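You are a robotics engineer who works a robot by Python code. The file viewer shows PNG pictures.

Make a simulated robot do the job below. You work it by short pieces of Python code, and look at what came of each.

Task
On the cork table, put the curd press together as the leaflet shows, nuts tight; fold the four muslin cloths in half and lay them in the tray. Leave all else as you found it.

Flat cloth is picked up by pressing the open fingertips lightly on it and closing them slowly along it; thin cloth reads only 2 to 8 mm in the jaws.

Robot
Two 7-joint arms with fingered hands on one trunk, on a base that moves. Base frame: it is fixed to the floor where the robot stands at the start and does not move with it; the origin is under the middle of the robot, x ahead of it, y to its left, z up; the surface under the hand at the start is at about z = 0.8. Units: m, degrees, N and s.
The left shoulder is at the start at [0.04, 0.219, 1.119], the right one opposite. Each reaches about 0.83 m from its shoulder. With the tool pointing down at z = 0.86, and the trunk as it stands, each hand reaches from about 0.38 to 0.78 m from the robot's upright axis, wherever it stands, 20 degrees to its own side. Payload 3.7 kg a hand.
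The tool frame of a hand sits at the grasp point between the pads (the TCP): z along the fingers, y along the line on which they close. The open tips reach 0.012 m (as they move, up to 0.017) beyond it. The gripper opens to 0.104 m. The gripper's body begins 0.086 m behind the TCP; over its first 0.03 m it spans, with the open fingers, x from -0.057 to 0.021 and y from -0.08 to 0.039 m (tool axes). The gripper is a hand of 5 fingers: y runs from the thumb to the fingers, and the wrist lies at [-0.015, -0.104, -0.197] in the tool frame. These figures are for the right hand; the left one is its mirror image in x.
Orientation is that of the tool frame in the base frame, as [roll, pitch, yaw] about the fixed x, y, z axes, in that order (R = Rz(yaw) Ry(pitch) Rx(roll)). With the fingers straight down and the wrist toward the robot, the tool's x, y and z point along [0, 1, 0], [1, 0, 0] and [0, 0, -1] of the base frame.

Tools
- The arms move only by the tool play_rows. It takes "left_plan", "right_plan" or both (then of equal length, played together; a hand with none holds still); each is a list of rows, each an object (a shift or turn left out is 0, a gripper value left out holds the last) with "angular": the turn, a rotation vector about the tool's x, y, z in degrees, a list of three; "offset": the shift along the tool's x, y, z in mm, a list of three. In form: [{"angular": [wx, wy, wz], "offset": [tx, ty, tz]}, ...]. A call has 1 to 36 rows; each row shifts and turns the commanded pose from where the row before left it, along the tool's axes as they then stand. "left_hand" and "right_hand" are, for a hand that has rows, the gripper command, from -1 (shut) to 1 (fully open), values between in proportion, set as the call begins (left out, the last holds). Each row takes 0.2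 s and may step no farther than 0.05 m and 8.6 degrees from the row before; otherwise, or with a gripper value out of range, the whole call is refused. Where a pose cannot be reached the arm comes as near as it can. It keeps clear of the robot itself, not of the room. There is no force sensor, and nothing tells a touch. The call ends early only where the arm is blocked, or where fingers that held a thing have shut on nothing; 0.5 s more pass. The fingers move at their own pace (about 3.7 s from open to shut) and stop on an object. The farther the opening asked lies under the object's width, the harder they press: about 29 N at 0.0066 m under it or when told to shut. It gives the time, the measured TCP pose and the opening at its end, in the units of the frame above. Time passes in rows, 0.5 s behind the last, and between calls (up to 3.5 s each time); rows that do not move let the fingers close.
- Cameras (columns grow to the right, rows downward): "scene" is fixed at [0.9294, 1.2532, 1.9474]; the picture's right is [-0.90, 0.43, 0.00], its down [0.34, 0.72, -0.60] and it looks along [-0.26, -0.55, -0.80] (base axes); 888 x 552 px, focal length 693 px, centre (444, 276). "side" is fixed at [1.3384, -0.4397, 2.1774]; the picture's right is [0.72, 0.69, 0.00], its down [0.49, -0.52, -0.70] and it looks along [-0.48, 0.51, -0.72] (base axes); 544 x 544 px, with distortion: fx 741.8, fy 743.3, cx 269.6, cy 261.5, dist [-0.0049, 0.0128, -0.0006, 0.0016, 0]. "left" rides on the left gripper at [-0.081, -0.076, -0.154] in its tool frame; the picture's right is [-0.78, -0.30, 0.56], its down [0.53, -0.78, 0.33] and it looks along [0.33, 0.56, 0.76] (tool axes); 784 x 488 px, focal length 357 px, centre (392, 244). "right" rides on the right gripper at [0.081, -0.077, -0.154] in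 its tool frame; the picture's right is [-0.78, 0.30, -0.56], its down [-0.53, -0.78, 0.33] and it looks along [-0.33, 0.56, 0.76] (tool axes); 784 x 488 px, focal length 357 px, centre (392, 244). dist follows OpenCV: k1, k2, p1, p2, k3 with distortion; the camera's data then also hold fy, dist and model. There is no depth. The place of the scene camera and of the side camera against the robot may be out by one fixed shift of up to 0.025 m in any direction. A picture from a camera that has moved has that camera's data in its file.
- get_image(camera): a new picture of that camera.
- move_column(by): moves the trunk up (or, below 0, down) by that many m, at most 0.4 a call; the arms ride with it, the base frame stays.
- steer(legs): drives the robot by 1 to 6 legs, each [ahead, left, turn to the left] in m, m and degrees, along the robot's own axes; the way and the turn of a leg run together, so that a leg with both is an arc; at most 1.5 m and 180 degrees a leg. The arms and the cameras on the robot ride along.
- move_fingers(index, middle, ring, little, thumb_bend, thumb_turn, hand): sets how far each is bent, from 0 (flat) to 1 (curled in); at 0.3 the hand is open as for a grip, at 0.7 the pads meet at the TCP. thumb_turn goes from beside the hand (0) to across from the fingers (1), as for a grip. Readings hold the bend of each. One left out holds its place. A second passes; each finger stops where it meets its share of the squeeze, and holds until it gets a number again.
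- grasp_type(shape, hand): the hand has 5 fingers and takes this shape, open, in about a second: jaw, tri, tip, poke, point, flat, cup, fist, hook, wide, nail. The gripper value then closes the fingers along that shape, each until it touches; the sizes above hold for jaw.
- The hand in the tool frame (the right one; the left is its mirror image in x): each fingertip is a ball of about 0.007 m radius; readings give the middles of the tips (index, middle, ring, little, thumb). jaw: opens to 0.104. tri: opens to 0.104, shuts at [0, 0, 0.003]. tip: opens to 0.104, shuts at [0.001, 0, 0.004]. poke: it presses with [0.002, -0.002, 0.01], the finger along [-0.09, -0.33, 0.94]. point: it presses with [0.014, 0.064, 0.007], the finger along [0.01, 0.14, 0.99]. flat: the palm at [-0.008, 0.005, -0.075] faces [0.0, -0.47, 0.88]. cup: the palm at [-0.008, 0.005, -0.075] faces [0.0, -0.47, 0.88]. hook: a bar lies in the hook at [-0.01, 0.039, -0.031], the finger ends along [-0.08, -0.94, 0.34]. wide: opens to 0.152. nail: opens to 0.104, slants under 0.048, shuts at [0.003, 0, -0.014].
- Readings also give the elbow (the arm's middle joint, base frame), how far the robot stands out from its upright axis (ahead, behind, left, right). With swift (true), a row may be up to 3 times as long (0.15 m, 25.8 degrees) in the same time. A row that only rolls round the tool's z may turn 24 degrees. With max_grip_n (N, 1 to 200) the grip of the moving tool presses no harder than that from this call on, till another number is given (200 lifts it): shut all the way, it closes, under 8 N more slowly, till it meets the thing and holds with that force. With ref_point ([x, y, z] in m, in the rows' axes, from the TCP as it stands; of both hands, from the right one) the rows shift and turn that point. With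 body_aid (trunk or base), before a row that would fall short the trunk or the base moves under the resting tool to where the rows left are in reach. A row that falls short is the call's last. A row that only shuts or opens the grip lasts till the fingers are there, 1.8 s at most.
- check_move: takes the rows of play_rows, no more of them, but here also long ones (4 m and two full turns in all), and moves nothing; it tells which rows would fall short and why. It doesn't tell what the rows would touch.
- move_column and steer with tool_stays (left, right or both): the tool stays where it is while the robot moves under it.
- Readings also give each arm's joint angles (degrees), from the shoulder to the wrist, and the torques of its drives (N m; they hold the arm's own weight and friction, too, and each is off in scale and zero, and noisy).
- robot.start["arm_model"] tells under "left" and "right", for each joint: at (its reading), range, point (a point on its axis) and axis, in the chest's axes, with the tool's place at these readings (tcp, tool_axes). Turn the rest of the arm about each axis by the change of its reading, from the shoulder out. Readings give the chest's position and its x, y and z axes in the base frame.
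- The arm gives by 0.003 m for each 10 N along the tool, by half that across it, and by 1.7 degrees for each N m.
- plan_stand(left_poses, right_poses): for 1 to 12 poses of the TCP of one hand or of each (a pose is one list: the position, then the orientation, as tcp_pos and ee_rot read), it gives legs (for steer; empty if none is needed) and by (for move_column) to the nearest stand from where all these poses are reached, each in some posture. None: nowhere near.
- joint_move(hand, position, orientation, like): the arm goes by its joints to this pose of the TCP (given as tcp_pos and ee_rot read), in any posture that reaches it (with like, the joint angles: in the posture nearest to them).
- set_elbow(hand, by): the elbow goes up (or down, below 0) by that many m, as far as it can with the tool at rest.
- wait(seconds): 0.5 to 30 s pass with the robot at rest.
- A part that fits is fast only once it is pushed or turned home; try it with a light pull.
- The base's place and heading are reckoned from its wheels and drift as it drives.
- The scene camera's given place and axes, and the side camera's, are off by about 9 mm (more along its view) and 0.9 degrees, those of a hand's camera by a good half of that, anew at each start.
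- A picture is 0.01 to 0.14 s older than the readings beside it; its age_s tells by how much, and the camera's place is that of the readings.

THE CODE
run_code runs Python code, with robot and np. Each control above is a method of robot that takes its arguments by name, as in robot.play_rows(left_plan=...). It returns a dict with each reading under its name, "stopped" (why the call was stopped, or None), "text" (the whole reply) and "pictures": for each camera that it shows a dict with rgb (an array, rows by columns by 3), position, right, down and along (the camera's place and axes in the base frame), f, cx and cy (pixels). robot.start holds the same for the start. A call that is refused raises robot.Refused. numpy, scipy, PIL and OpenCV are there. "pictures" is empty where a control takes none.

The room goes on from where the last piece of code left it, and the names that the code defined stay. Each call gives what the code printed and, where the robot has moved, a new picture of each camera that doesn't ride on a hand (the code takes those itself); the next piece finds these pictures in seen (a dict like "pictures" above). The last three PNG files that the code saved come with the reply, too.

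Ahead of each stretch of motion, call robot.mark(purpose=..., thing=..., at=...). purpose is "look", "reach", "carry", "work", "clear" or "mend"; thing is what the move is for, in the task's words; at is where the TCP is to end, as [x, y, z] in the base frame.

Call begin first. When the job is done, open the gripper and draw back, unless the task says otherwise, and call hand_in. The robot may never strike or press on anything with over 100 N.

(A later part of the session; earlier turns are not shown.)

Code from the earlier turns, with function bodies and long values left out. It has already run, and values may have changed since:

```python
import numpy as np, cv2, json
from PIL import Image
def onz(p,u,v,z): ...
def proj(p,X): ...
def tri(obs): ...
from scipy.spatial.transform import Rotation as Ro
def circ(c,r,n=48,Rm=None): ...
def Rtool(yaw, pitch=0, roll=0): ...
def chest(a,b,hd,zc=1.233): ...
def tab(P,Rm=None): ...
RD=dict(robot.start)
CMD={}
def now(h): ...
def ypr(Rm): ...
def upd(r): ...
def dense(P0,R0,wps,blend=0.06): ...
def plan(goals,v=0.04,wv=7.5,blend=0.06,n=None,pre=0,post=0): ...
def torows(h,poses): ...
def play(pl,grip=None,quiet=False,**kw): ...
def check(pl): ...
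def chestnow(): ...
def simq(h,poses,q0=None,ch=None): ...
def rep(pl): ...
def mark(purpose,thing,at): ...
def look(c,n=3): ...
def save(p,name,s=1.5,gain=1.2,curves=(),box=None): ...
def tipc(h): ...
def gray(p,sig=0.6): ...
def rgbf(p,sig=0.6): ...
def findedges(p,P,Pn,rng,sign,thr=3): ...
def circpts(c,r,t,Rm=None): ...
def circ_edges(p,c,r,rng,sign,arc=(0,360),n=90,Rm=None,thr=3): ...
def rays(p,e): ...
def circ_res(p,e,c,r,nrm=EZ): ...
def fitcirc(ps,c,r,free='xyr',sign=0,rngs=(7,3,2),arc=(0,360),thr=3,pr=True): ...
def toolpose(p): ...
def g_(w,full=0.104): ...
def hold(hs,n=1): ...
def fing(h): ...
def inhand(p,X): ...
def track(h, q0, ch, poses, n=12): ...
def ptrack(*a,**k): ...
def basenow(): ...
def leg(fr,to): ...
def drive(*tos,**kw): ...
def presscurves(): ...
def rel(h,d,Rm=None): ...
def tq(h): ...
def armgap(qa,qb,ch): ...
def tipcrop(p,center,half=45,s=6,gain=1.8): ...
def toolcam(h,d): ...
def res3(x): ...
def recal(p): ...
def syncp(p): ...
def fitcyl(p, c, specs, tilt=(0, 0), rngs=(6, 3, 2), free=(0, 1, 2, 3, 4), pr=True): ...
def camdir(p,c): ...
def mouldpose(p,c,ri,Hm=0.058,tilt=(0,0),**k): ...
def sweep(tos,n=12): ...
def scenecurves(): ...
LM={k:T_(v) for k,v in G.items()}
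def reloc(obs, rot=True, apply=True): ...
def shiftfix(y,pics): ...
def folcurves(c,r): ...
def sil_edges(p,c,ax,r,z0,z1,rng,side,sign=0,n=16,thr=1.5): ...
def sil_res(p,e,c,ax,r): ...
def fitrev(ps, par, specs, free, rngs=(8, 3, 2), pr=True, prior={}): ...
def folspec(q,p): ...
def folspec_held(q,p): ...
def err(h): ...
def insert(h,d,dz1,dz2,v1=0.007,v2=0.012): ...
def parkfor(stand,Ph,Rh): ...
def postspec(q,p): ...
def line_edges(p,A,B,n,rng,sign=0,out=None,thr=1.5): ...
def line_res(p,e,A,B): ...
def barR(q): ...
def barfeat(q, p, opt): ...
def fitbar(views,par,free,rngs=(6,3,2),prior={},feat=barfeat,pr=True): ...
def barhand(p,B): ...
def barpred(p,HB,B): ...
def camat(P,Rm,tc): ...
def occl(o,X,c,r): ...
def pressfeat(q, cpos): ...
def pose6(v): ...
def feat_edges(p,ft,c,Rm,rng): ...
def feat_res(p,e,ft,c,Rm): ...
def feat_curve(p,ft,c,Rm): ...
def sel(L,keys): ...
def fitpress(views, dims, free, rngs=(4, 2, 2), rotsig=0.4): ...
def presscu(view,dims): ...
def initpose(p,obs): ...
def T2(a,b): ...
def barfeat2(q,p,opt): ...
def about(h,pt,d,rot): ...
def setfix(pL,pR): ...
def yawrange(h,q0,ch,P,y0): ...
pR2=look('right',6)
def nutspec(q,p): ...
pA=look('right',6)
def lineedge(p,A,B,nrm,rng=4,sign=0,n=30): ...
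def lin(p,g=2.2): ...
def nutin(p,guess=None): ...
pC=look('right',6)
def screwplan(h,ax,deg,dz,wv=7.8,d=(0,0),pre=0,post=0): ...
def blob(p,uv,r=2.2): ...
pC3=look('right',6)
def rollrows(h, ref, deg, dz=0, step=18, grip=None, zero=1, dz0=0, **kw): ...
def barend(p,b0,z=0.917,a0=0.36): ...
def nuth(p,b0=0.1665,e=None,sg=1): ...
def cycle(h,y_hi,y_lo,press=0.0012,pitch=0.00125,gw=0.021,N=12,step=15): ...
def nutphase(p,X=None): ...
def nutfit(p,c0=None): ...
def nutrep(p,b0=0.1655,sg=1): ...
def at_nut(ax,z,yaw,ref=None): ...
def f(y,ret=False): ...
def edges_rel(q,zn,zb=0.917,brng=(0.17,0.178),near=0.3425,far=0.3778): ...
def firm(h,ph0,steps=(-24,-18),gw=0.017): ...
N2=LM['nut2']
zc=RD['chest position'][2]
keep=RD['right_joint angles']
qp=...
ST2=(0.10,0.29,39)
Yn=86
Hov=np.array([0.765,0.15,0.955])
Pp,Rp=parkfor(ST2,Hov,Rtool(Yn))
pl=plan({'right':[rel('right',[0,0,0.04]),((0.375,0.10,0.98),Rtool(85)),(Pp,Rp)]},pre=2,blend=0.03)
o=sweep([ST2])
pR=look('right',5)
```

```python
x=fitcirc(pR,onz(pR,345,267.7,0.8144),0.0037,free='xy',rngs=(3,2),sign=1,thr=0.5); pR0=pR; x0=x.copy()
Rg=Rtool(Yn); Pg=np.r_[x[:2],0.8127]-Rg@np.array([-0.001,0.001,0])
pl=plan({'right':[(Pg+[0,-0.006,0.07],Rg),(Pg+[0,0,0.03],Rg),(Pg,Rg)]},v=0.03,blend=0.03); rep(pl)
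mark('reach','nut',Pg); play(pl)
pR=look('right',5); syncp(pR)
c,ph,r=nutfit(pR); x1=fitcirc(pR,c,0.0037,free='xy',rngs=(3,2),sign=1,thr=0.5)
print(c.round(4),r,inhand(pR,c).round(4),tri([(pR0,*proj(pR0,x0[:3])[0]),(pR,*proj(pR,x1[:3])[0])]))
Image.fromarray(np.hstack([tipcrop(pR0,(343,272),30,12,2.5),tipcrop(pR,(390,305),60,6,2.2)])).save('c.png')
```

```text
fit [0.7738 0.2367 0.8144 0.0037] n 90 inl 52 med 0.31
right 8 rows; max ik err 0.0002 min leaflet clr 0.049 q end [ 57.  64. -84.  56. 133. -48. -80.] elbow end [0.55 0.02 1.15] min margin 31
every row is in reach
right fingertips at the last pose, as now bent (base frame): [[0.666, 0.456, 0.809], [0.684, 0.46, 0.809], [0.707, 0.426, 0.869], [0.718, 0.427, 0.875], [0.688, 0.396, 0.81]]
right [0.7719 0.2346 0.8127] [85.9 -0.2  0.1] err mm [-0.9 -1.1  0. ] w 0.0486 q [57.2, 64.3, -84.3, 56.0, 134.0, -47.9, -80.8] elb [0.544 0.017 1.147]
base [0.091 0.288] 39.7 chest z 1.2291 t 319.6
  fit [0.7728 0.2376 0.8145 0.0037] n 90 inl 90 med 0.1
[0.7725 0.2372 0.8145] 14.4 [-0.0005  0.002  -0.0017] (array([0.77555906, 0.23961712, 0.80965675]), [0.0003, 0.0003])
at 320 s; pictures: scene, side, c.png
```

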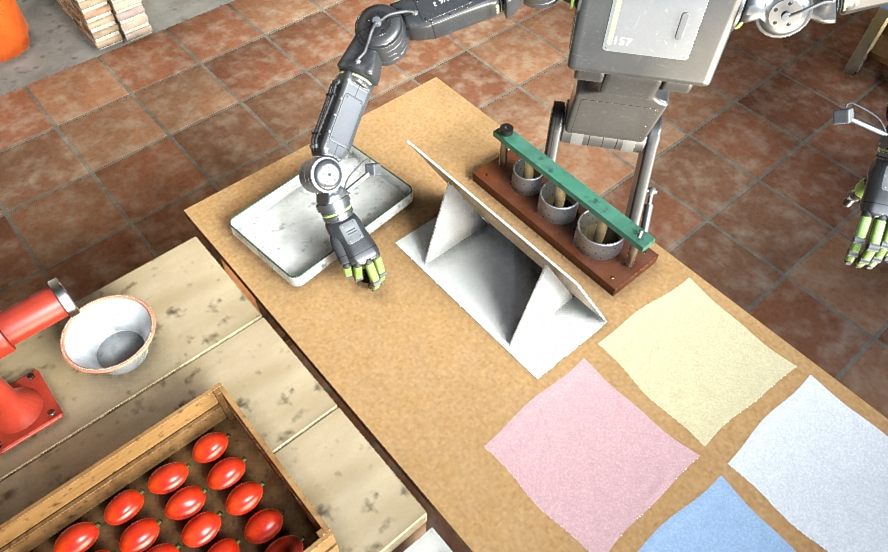

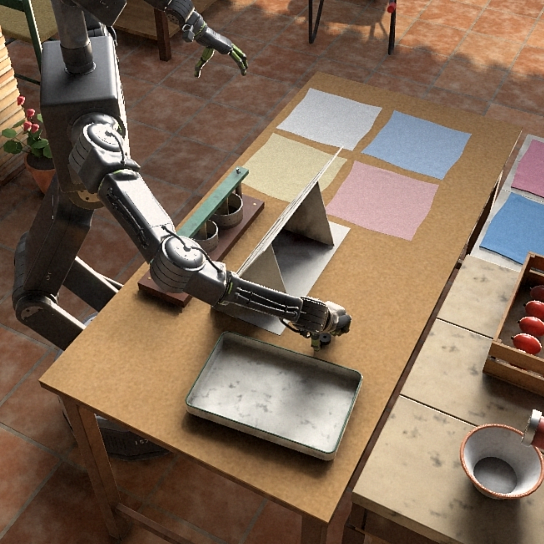

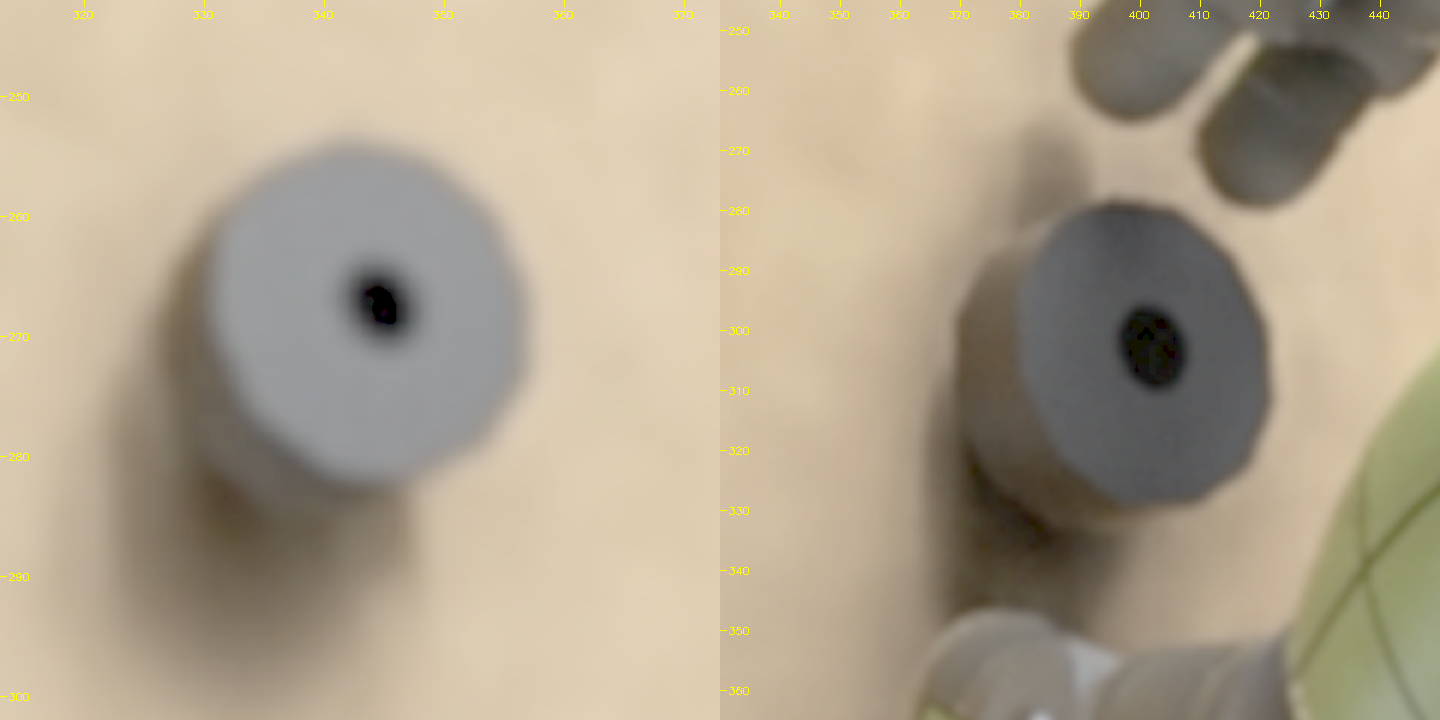

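```python
mark('reach','nut',rel('right',[0.0005,0.001,-0.0015])[0])
play(plan({'right':[rel('right',[0.0005,0.001,-0.0015])]},post=4),grip={'right':g_(0.022)},max_grip_n=12); fing('right')
pG=look('right',5); c,ph,r=nutfit(pG); x1=fitcirc(pG,c,0.0037,free='xy',rngs=(3,2),sign=1,thr=0.5); print(inhand(pG,x1[:3]).round(4),r,proj(pG,x1[:3]))
Image.fromarray(tipcrop(pG,(390,305),60,6,2.2)).save('c.png')
ST3=(-0.095,0.706,8)
qn=RD['right_joint angles']; ch=chestnow()
for zz,yy in [(1.10,100),(1.12,120)]:
    Pp,Rp=parkfor(ST3,(0.36,0.555,zz),Rtool(yy)); print(Pp.round(3),ypr(Rp).round())
    qq=ptrack('right',qn,ch,[((0.775,0.22,0.9),Rtool(88)),((0.74,0.13,1.02),Rtool(92)),((0.62,0.13,zz),Rtool(100)),(Pp,Rp)])
    ptrack('right',qq,chest(*ST3,zc),[((0.36,0.555,0.975),Rtool(155))])
```

```text
right [0.7726 0.2361 0.8117] [85.9 -0.2  0. ] err mm [ 0.2 -0.1  0.3] w 0.023 q [57.1, 63.9, -84.2, 55.5, 133.9, -48.0, -80.9] elb [0.544 0.019 1.146]
base [0.091 0.288] 39.7 chest z 1.2291 t 321.1
0.023 [0.62, 0.61, 1.0, 1.0, 0.61, 1.0] [[0.0082, 0.0172, 0.0041], [-0.0089, 0.0187, 0.0035], [-0.0236, -0.0074, -0.0627], [-0.0361, -0.0067, -0.0681], [0.0004, -0.0189, 0.0029]]
  fit [0.7743 0.2378 0.8138 0.0037] n 90 inl 90 med 0.12
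[-0.0014  0.0013 -0.0017] 14.52 [[402.50722907 305.26498045]]
[0.558 0.399 1.1  ] [132.  -0.   0.]
    q [ 67.  72. -84.  65. 128. -56. -73.] err 0.0 margin 31 j 5 clr 0.053 elb [ 0.54 -0.02  1.19]
    q [ 77.  90. -79.  76. 125. -74. -71.] err 0.0 margin 37 j 5 clr 0.058 elb [ 0.49 -0.09  1.23]
    q [ 82. 105. -71. 104. 127. -82. -60.] err 0.0 margin 33 j 6 clr 0.008 elb [ 0.42 -0.14  1.24]
    q [ 85.  59. -70. 101. 118. -81. -49.] err 0.0 margin 34 j 6 clr 0.027 elb [0.57 0.06 1.22]
    q [  75.   42.  -77.   81.  114. -103. -105.] err 0.0 margin 12 j 6 clr 0.136 elb [0.24 0.33 1.17]
[0.558 0.399 1.12 ] [152.  -0.   0.]
    q [ 67.  72. -84.  65. 128. -56. -73.] err 0.0 margin 31 j 5 clr 0.053 elb [ 0.54 -0.02  1.19]
    q [ 77.  90. -79.  76. 125. -74. -71.] err 0.0 margin 37 j 5 clr 0.058 elb [ 0.49 -0.09  1.23]
    q [ 84. 104. -69. 103. 127. -85. -58.] err 0.0 margin 30 j 6 clr 0.018 elb [ 0.42 -0.13  1.24]
    q [ 87.  52. -69.  91. 124. -95. -66.] err 0.0 margin 20 j 6 clr 0.047 elb [0.58 0.09 1.22]
    q [  75.   42.  -76.   81.  114. -103. -105.] err 0.0 margin 12 j 6 clr 0.136 elb [0.24 0.33 1.17]
at 321 s; pictures: scene, side, c.png
```

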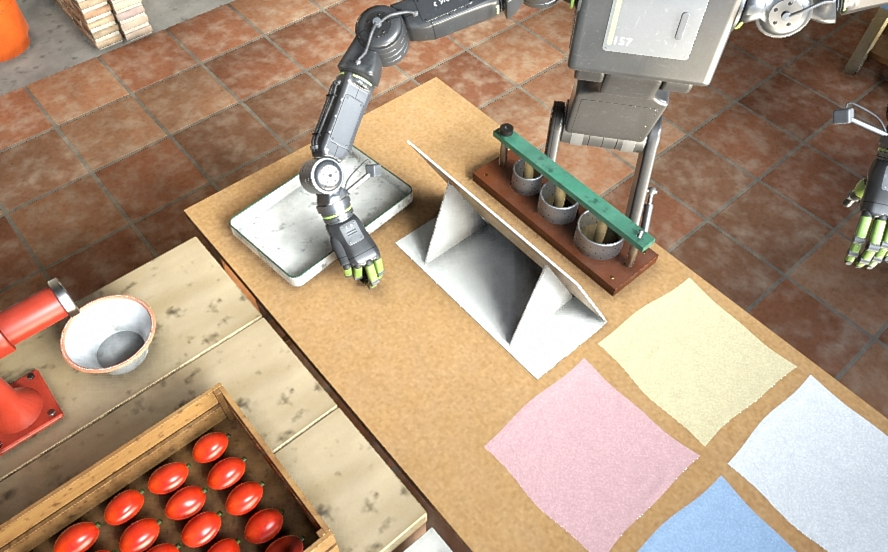

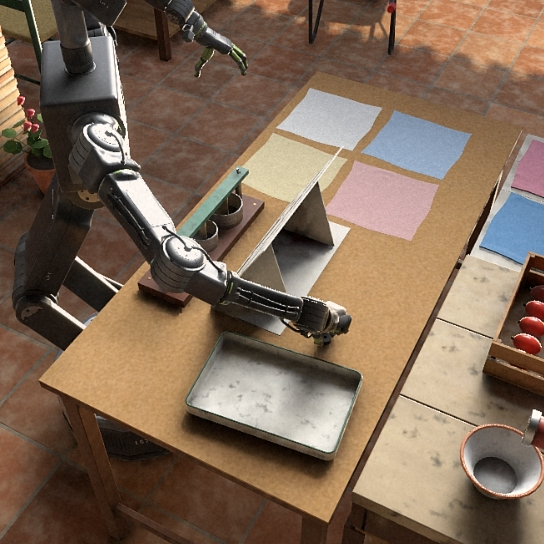

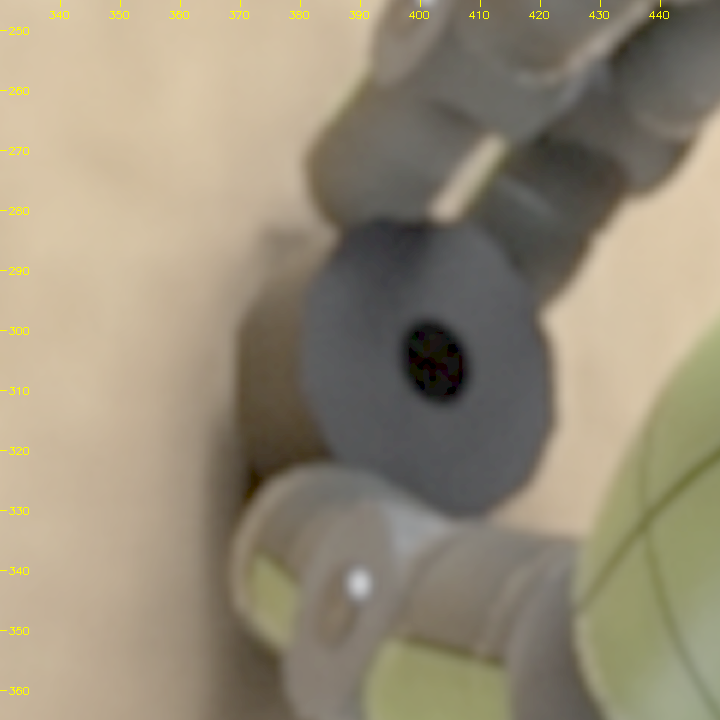

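```python
NUT=inhand(pG,x1[:3]).copy()
Pu=np.array([0.775,0.19,1.135])
pl=plan({'right':[rel('right',[0,0,0.05]),((0.778,0.195,0.98),Rtool(88)),(Pu,Rtool(92))]},blend=0.04); rep(pl)
mark('carry','nut',Pu); play(pl); fing('right')
o=sweep([ST3])
if o[:,2].min()>0.025:
    mark('carry','nut',(0.41,0.27,1.135)); drive(ST3)
pR=look('right',5); syncp(pR)
save(pR,'r.png',1.5,curves=presscurves())
```

```text
right 11 rows; max ik err 0.0 min leaflet clr 0.046 q end [ 95.  75. -75.  64. 115. -90. -59.] elbow end [ 0.54 -0.02  1.24] min margin 25
every row is in reach
right fingertips at the last pose, as now bent (base frame): [[0.684, 0.398, 1.131], [0.7, 0.405, 1.131], [0.722, 0.385, 1.198], [0.734, 0.389, 1.203], [0.703, 0.367, 1.132]]
right [0.7752 0.1888 1.1352] [91.9  0.2  0.1] err mm [ 0.2 -1.2  0.2] w 0.0223 q [93.1, 75.0, -72.2, 63.2, 114.5, -91.2, -59.4] elb [ 0.535 -0.022  1.241]
base [0.091 0.288] 39.7 chest z 1.2293 t 323.8
0.0223 [0.62, 0.61, 1.0, 1.0, 0.61, 1.0] [[0.008, 0.0174, 0.0041], [-0.008, 0.0187, 0.0033], [-0.0254, -0.0049, -0.0628], [-0.0359, -0.0066, -0.0676], [0.0008, -0.0202, 0.0022]]
sweep: leaflet clr 0.063 leg clr 0.174 max a 0.091
legs [[-0.0011, 0.4633, -31.75]]
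left [0.2385 1.1422 1.0191] [2.8 0.1 0. ] err mm [0. 0. 0.] w 0.1235 q [8.5, 114.1, -27.8, 126.9, 72.5, -29.2, 41.9] elb [-0.121  1.22   1.352]
right [0.4337 0.2599 1.1339] [60.   0.3  0.2] err mm [0. 0. 0.] w 0.0209 q [93.1, 75.0, -72.2, 63.2, 114.5, -91.2, -59.4] elb [0.118 0.209 1.241]
base [-0.089  0.706] 7.5 chest z 1.2293 t 326.9
at 327 s; pictures: scene, side, r.png
```

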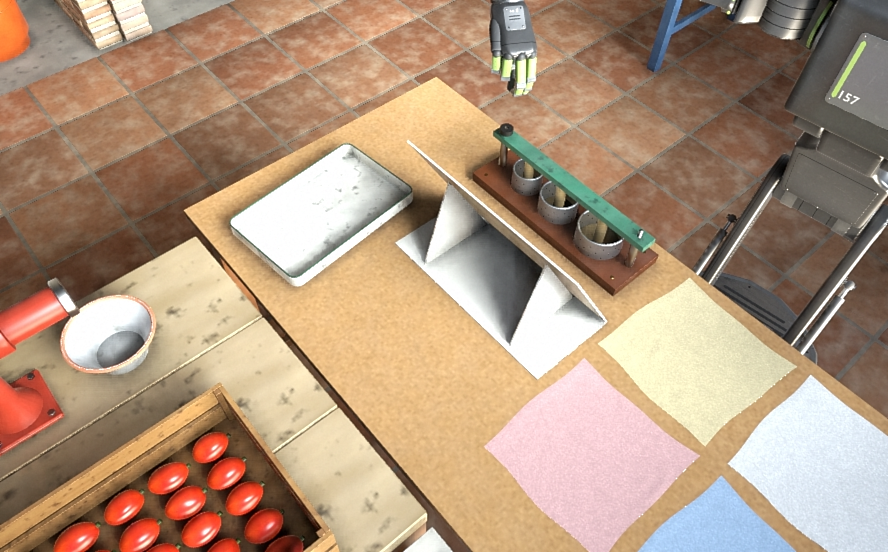

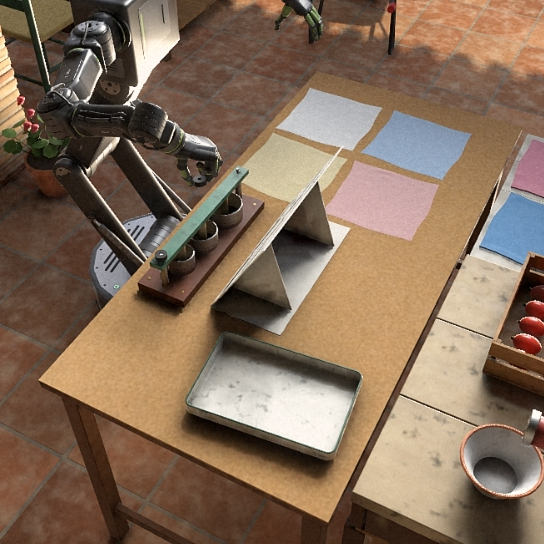

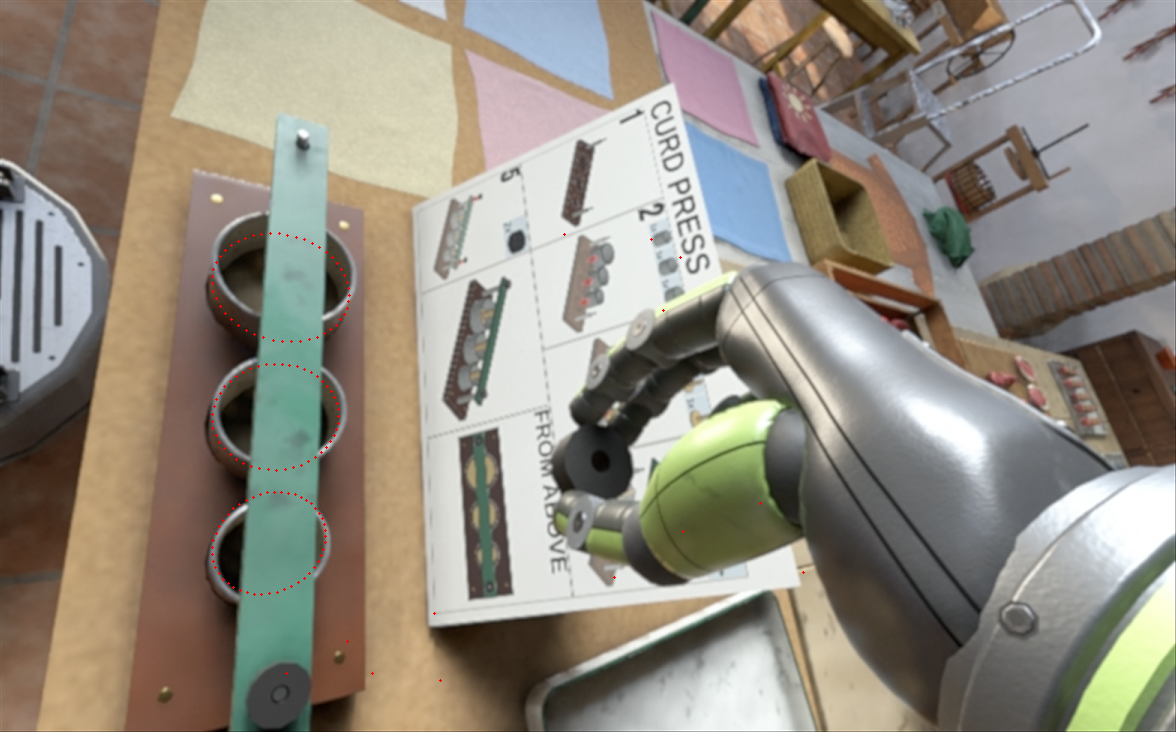

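```python
fing('right')
x2=fitcirc(pR,toolpose(pR)[0]+toolpose(pR)[1]@NUT,0.0037,free='xyr',rngs=(4,2),sign=1,thr=0.5); print(inhand(pR,x2[:3]).round(4),proj(pR,x2[:3]))
pS=look('scene',6);pD=look('side',6); Pn=now('right')[0]
Image.fromarray(np.hstack([tipcrop(pG,(395,305),50,7,2.2),tipcrop(pR,(395,305),50,7,2.2)])).save('c.png')
Image.fromarray(np.hstack([tipcrop(pR,(202,92),20,12,1.2),tipcrop(pR,(187,463),20,12,2),tipcrop(pD,proj(pD,Pn)[0].round().astype(int),20,12,2)])).save('c2.png')
```

```text
0.0209 [0.61, 0.61, 0.96, 0.97, 0.62, 1.0] [[0.009, 0.0179, 0.0043], [-0.009, 0.0193, 0.0039], [-0.0245, -0.007, -0.0574], [-0.0366, -0.0075, -0.0628], [-0.0007, -0.0207, 0.0038]]
  fit [0.4338 0.2598 1.136  0.0039] n 90 inl 90 med 0.07
[-0.0004 -0.0004 -0.0017] [[400.15748835 307.1526719 ]]
at 327 s; pictures: c.png, c2.png
```

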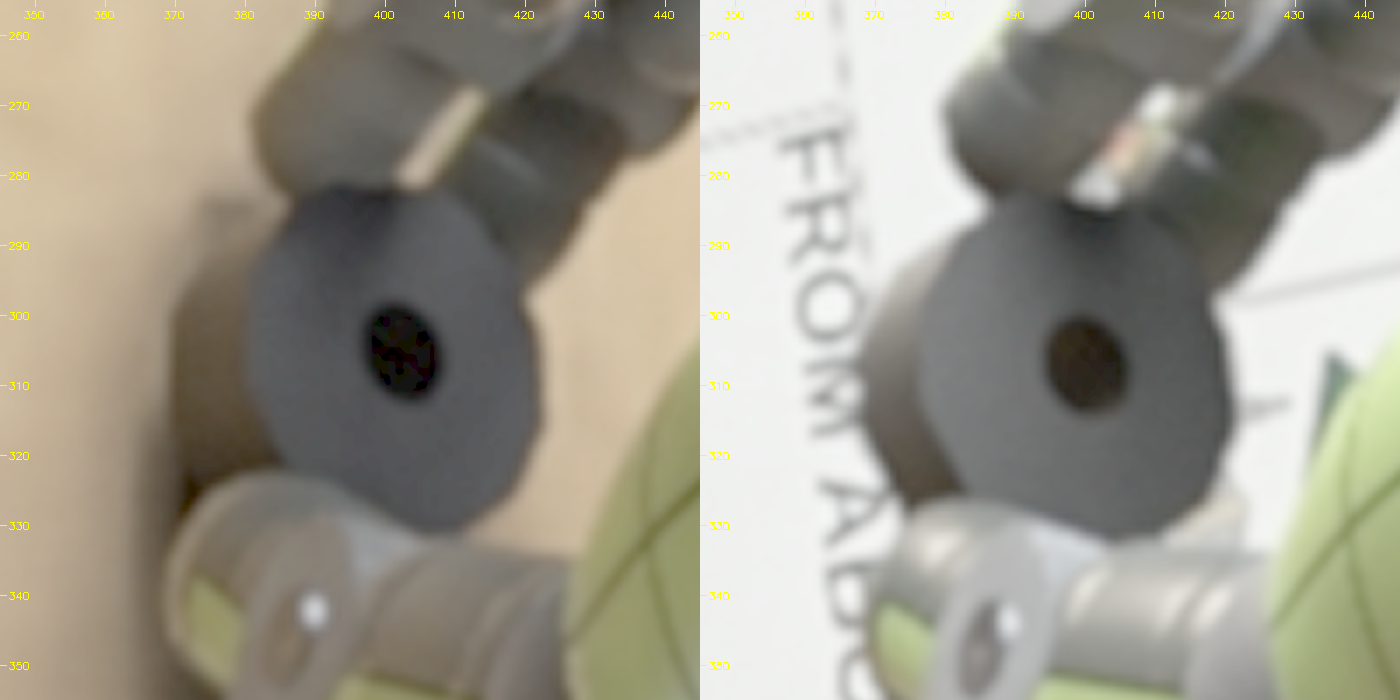

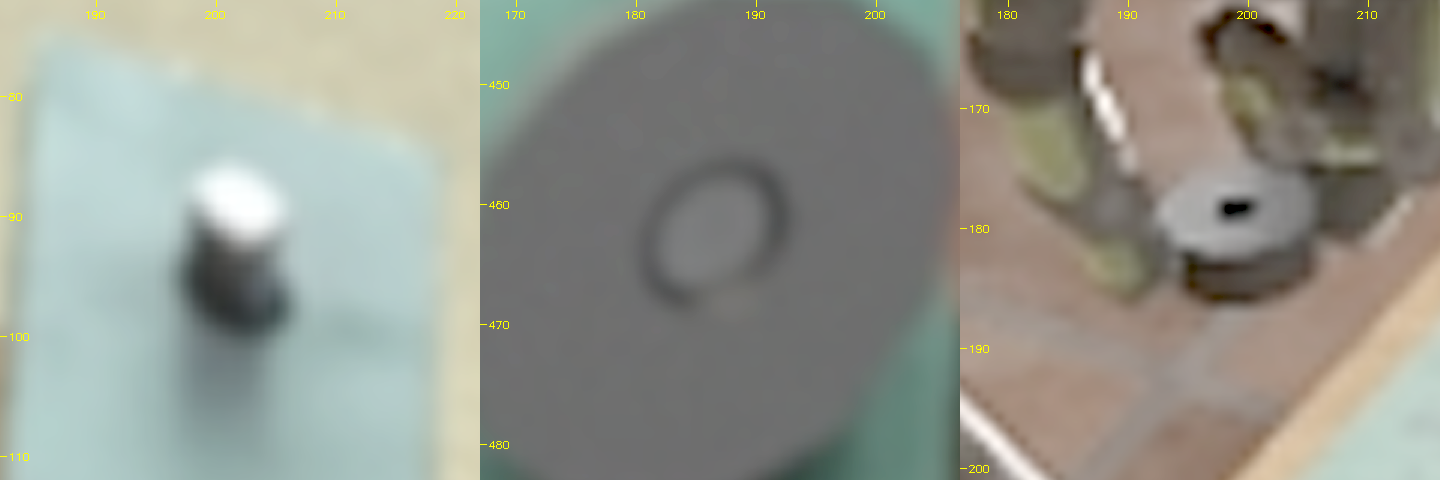

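```python
def nutspec(q,p):
    az=np.degrees(np.arctan2(*(p['position']-[q['x'],q['y'],q['z']])[1::-1]))
    return [('c',0,q['rh'],1,(0,360)),('c',0,q['r'],0,(az+140,az+215)),('c',0,q['r'],0,(az-55,az+45)),('c',-q['h'],q['r'],0,(az-55,az+40))]
def nutpose(p,c0,free=('x','y','ta','tb','rh','r'),h=0.0116,**kw):
    par=dict(x=c0[0],y=c0[1],z=c0[2],ta=0.,tb=0.,rh=0.0038,r=0.0146,h=h); par.update(kw)
    q=fitrev(p,par,nutspec,list(free),rngs=(3,2,2),pr=False); P,Rm=toolpose(p)
    ax=Rm.T@q['R'][:,2]; print(p['id'],'inhand',(inhand(p,q['c'])*1000).round(1),'axis tilt tool x,y deg',np.degrees(ax[:2]).round(1),'r',round(q['r']*1000,2),'rh',round(q['rh']*1000,2)); return q
for pp in (pR2,pA,pC,pC3,pG,pR):
    q=nutpose(pp,nutin(pp)[0][:3])
save(pR,'c.png',8,2.0,curves=q['cu'],box=(355,265,445,345))
print(onz(pR,201.8,88.8,0.9315),onz(pR,186.6,462.3,0.932))
```

```text
79 inhand [-0.9  2.4 -1.7] axis tilt tool x,y deg [-0.8  2.5] r 14.43 rh 3.86
80 inhand [-0.8  2.1 -1.7] axis tilt tool x,y deg [2.  0.9] r 14.1 rh 3.28
86 inhand [-1.   2.1 -1.7] axis tilt tool x,y deg [-0.7  1.1] r 14.74 rh 3.36
91 inhand [-2.1  2.5 -1.7] axis tilt tool x,y deg [-2.4  0.3] r 14.58 rh 4.0
127 inhand [-1.4  1.2 -1.7] axis tilt tool x,y deg [0.5 2.8] r 14.3 rh 3.87
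128 inhand [-0.3 -0.5 -1.7] axis tilt tool x,y deg [ 7.7 -0.7] r 13.89 rh 3.74
[0.35702467 0.54906058 0.9315    ] [0.35746657 0.18248123 0.932     ]
at 327 s; pictures: c.png
```

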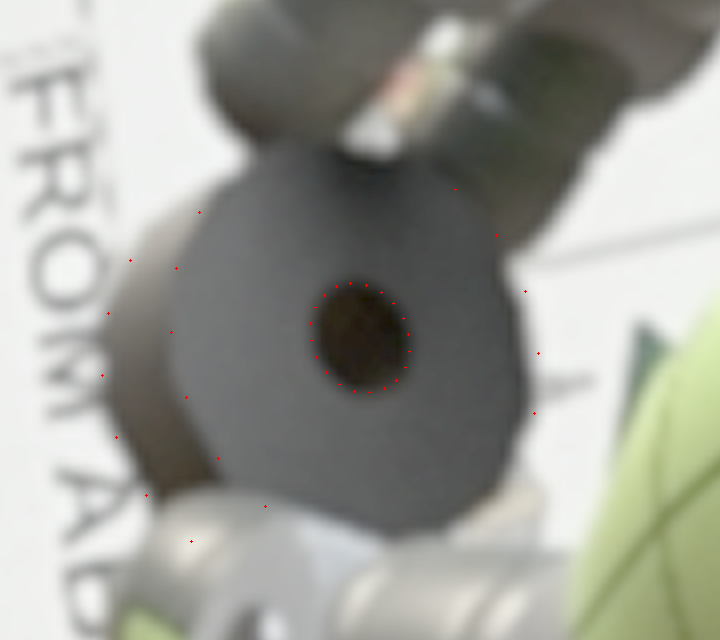

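```python
PIN_L=np.array([0.357,0.549,0.9315]); NUT=np.array([-0.0006,0.0008,-0.0017])
Rn=Rtool(150); Ph=np.r_[PIN_L[:2],0.972]-Rn@np.r_[NUT[:2],0]
pl=plan({'right':[(Ph+[0.01,-0.03,0.035],Rtool(140)),(Ph,Rn)]},blend=0.03,wv=7.8,v=0.035); rep(pl)
mark('carry','nut',Ph); play(pl,grip={'right':g_(0.0185)},max_grip_n=12); fing('right')
pA2=look('right',6); syncp(pA2)
q=nutpose(pA2,nutin(pA2)[0][:3])
pS=look('scene',10);pD=look('side',10)
uS=proj(pS,[0.36,0.555,0.95])[0];uD=proj(pD,[0.36,0.555,0.95])[0]
Image.fromarray(tipcrop(pA2,(385,310),70,6,2.0)).save('c.png')
Image.fromarray(np.hstack([tipcrop(pS,uS.round().astype(int),26,14,1.4),tipcrop(pD,uD.round().astype(int),26,14,1.8)])).save('c2.png')
```

```text
right 14 rows; max ik err 0.0002 min leaflet clr 0.139 q end [  77.   45.  -81.   84.  117.  -98. -102.] elbow end [0.24 0.31 1.18] min margin 17
every row is in reach
right fingertips at the last pose, as now bent (base frame): [[0.176, 0.611, 0.968], [0.179, 0.629, 0.968], [0.209, 0.638, 1.029], [0.212, 0.649, 1.035], [0.216, 0.611, 0.968]]
right [0.3567 0.5503 0.9724] [149.8   0.    0. ] err mm [-0.7  2.2  0.4] w 0.0212 q [76.1, 45.8, -79.6, 84.5, 116.5, -98.0, -101.9] elb [0.234 0.314 1.177]
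base [-0.089  0.706] 7.5 chest z 1.2293 t 330.2
0.0212 [0.63, 0.61, 1.0, 1.0, 0.62, 1.0] [[0.0077, 0.0165, 0.0039], [-0.0076, 0.0177, 0.0038], [-0.025, -0.0049, -0.0643], [-0.0375, -0.0052, -0.0698], [-0.0005, -0.0188, 0.0029]]
131 inhand [-0.9  0.2 -1.7] axis tilt tool x,y deg [7.1 2.5] r 14.09 rh 3.44
at 330 s; pictures: scene, side, c.png, c2.png
```

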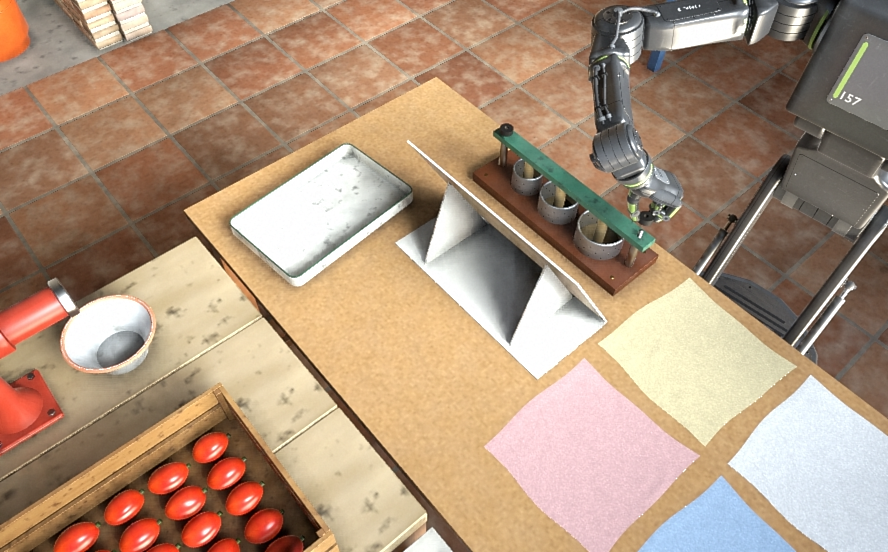

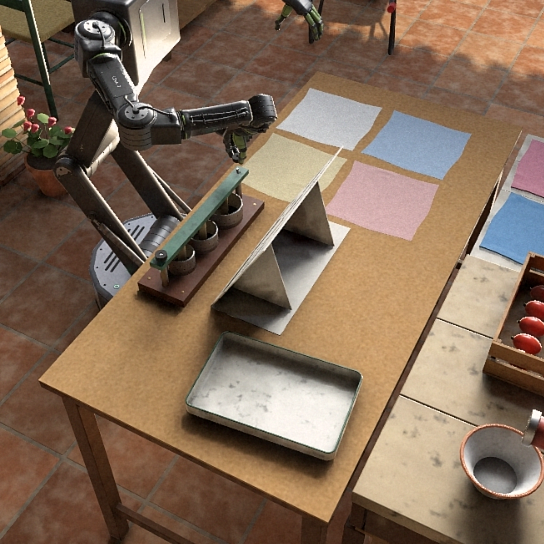

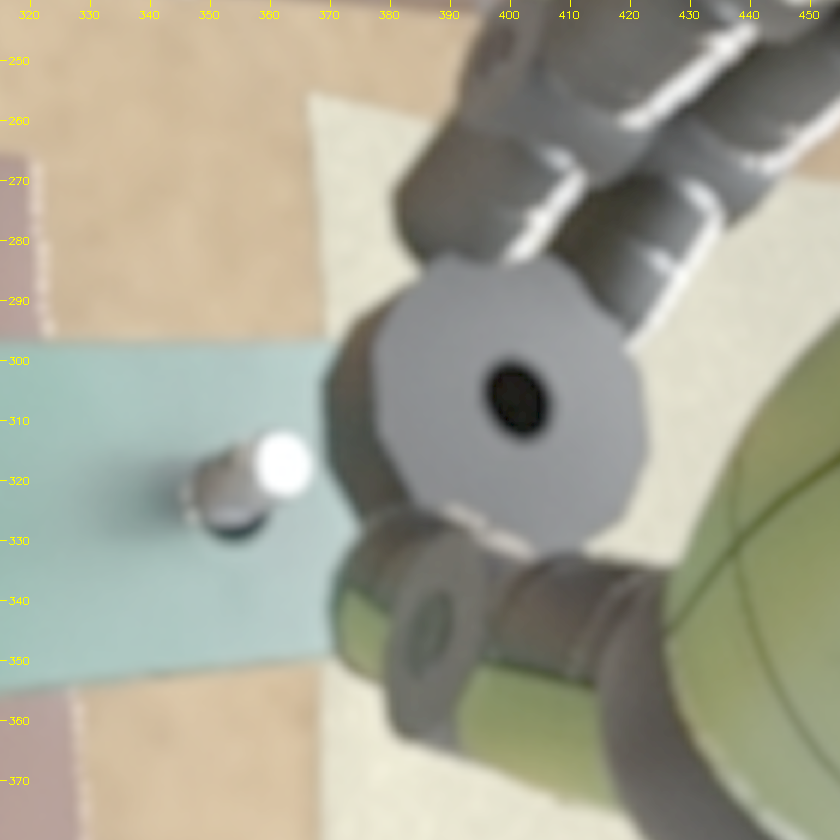

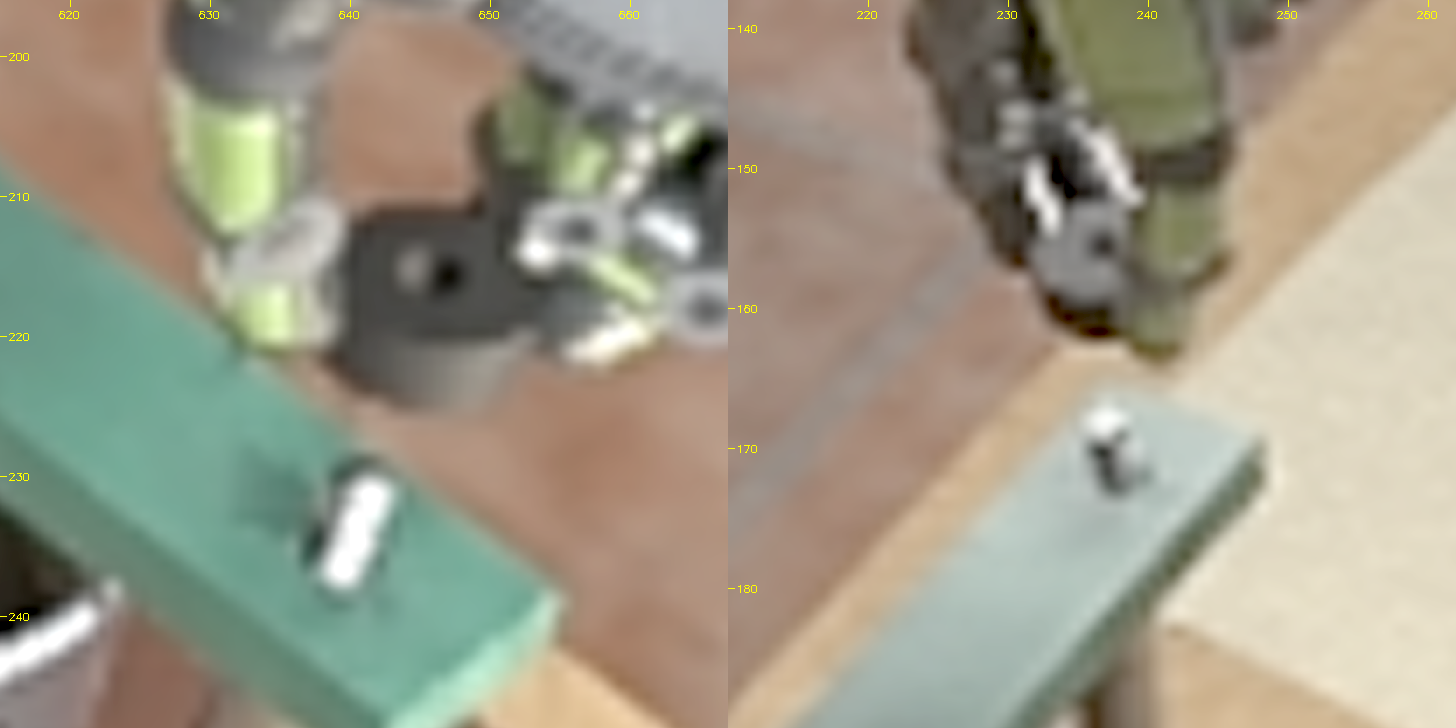

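```python
xp=fitcirc(pA2,onz(pA2,362.3,317.3,0.9315),0.0035,free='xyr',rngs=(2,2),sign=-1)
nin=inhand(pA2,q['c']); ax_t=np.array([np.radians(6.0),np.radians(0.8),-1]); ax_t/=np.linalg.norm(ax_t)
P,Rm=tab(*CMD['right']); aw=Rm@ax_t; rv=np.cross(aw,[0,0,1]); Rt=Ro.from_rotvec(rv/np.linalg.norm(rv)*np.arcsin(np.linalg.norm(rv))).as_matrix()@Rm
print('nut now',(P+Rm@nin).round(4),'ypr',ypr(Rt).round(1))
def nutat(z,xy=xp[:2]): return (np.r_[xy,z]-Rt@nin,Rt)
pl=plan({'right':[nutat(0.958),nutat(0.9415)]},v=0.007,wv=2.5,blend=0.005); rep(pl)
mark('carry','nut',nutat(0.9415)[0]); t0=tq('right'); play(pl); print(err('right').round(1),(tq('right')-t0).round(1)); fing('right')
pB2=look('right',6); q2=nutpose(pB2,nutin(pB2)[0][:3]); print(q2['c'].round(4),q2['R'][:,2].round(3))
pS=look('scene',10);pD=look('side',10)
Image.fromarray(tipcrop(pB2,(385,310),70,6,2.0)).save('c.png')
Image.fromarray(np.hstack([tipcrop(pS,uS.round().astype(int),26,14,1.4),tipcrop(pD,uD.round().astype(int),26,14,1.8)])).save('c2.png')
```

```text
fit [0.355  0.5524 0.9315 0.0034] n 90 inl 80 med 0.13
nut now [0.3568 0.5519 0.9743] ypr [149.8   0.8   6. ]
right 7 rows; max ik err 0.0001 min leaflet clr 0.125 q end [  74.   41.  -83.   79.  114.  -99. -101.] elbow end [0.25 0.33 1.16] min margin 15
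every row is in reach
right fingertips at the last pose, as now bent (base frame): [[0.175, 0.611, 0.936], [0.178, 0.627, 0.934], [0.207, 0.645, 1.001], [0.21, 0.657, 1.004], [0.212, 0.61, 0.936]]
right [0.3549 0.5502 0.9391] [150.    0.8   6.3] err mm [ 0.3 -1.2 -0.8] w 0.0212 q [74.0, 41.3, -82.1, 78.9, 114.0, -99.9, -101.4] elb [0.244 0.335 1.163]
base [-0.089  0.706] 7.5 chest z 1.2293 t 332.8
[ 0.3 -1.2 -0.8] [ 1.2  0.1 -0.5 -0.4 -0.2 -0.2 -0. ]
0.0212 [0.63, 0.61, 1.0, 1.0, 0.62, 1.0] [[0.0084, 0.0172, 0.0043], [-0.008, 0.0193, 0.0038], [-0.0255, -0.0043, -0.0645], [-0.0375, -0.0052, -0.0698], [-0.0005, -0.0188, 0.003]]
134 inhand [-1.   0.4 -1.7] axis tilt tool x,y deg [5.1 2.6] r 14.36 rh 3.39
[0.3548 0.5522 0.9412] [-0.019  0.031  0.999]
at 333 s; pictures: scene, side, c.png, c2.png
```

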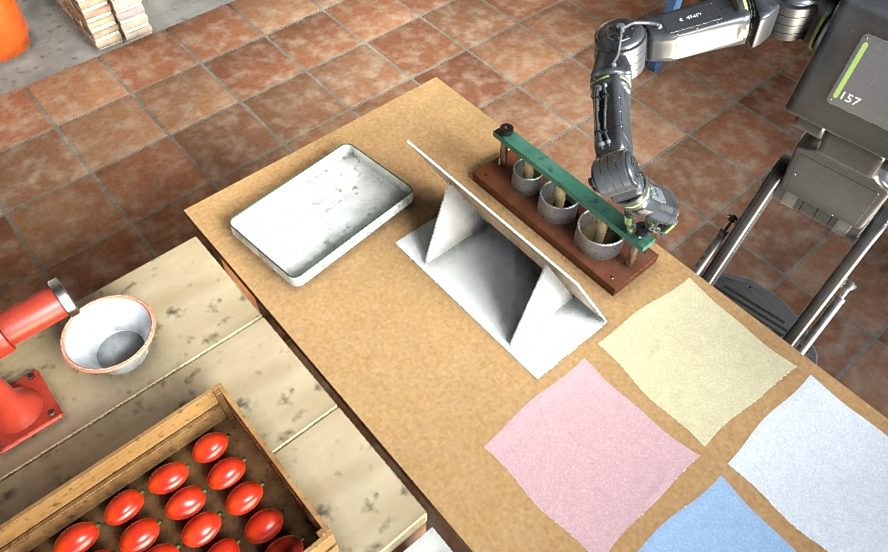

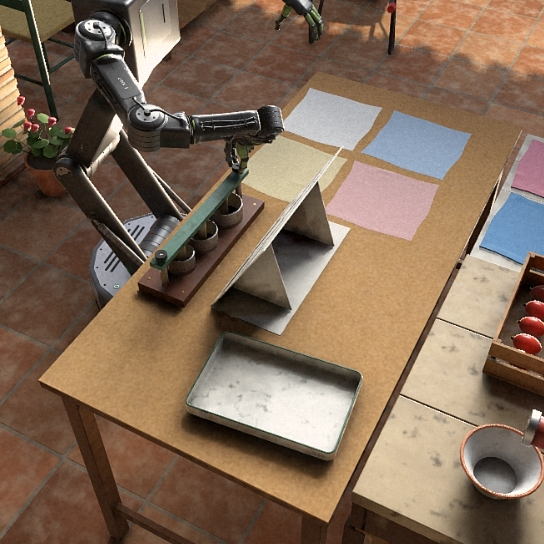

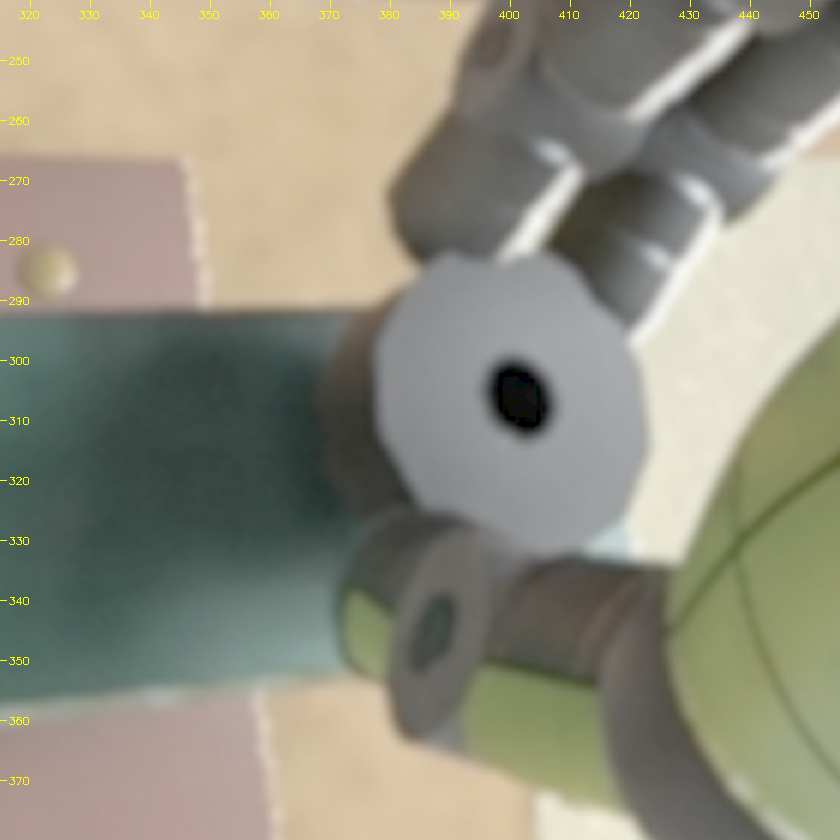

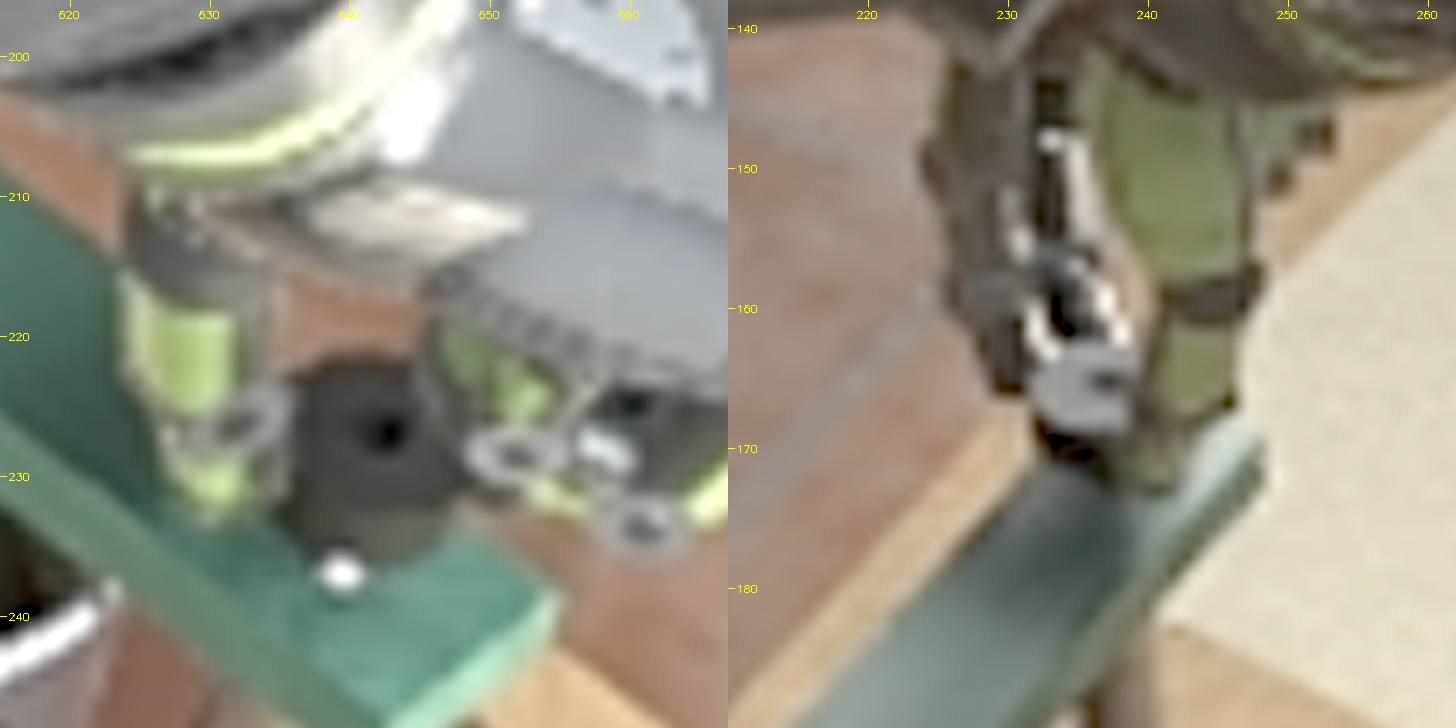

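```python
mark('work','nut',rel('right',[0,0,-0.005])[0]); t0=tq('right')
play(plan({'right':[rel('right',[0,0,-0.005])]},v=0.003)); print(err('right').round(1),(tq('right')-t0).round(1)); fing('right')
pC5=look('right',6); q2=nutpose(pC5,nutin(pC5)[0][:3]); print(q2['c'].round(4),q2['R'][:,2].round(3))
pS=look('scene',10);pD=look('side',10)
print(blob(pS,(642,228)),blob(pD,(237,166)))
Image.fromarray(np.hstack([tipcrop(pC5,(385,310),60,6,2.0),tipcrop(pS,uS.round().astype(int),24,15,1.4)])).save('c.png')
```

```text
right [0.3549 0.55   0.9363] [150.    0.8   6.2] err mm [ 0.3 -1.4  1.4] w 0.022 q [73.6, 41.2, -82.1, 78.5, 113.8, -99.8, -101.8] elb [0.244 0.335 1.162]
base [-0.089  0.706] 7.5 chest z 1.2293 t 333.9
[ 0.3 -1.4  1.4] [-2.2 -0.7 -1.4 -0.3 -0.5  0.4 -0.1]
0.022 [0.63, 0.62, 1.0, 1.0, 0.62, 1.0] [[0.0084, 0.0172, 0.0043], [-0.0092, 0.0191, 0.0037], [-0.0255, -0.0043, -0.0645], [-0.0375, -0.0052, -0.0698], [0.0001, -0.0179, 0.0026]]
137 inhand [-1.4  0.9 -1.8] axis tilt tool x,y deg [5.2 1.3] r 14.6 rh 3.45
[0.3548 0.5525 0.9381] [0.001 0.018 1.   ]
[641.67 227.19] [237.65 166.18]
at 334 s; pictures: scene, side, c.png
```

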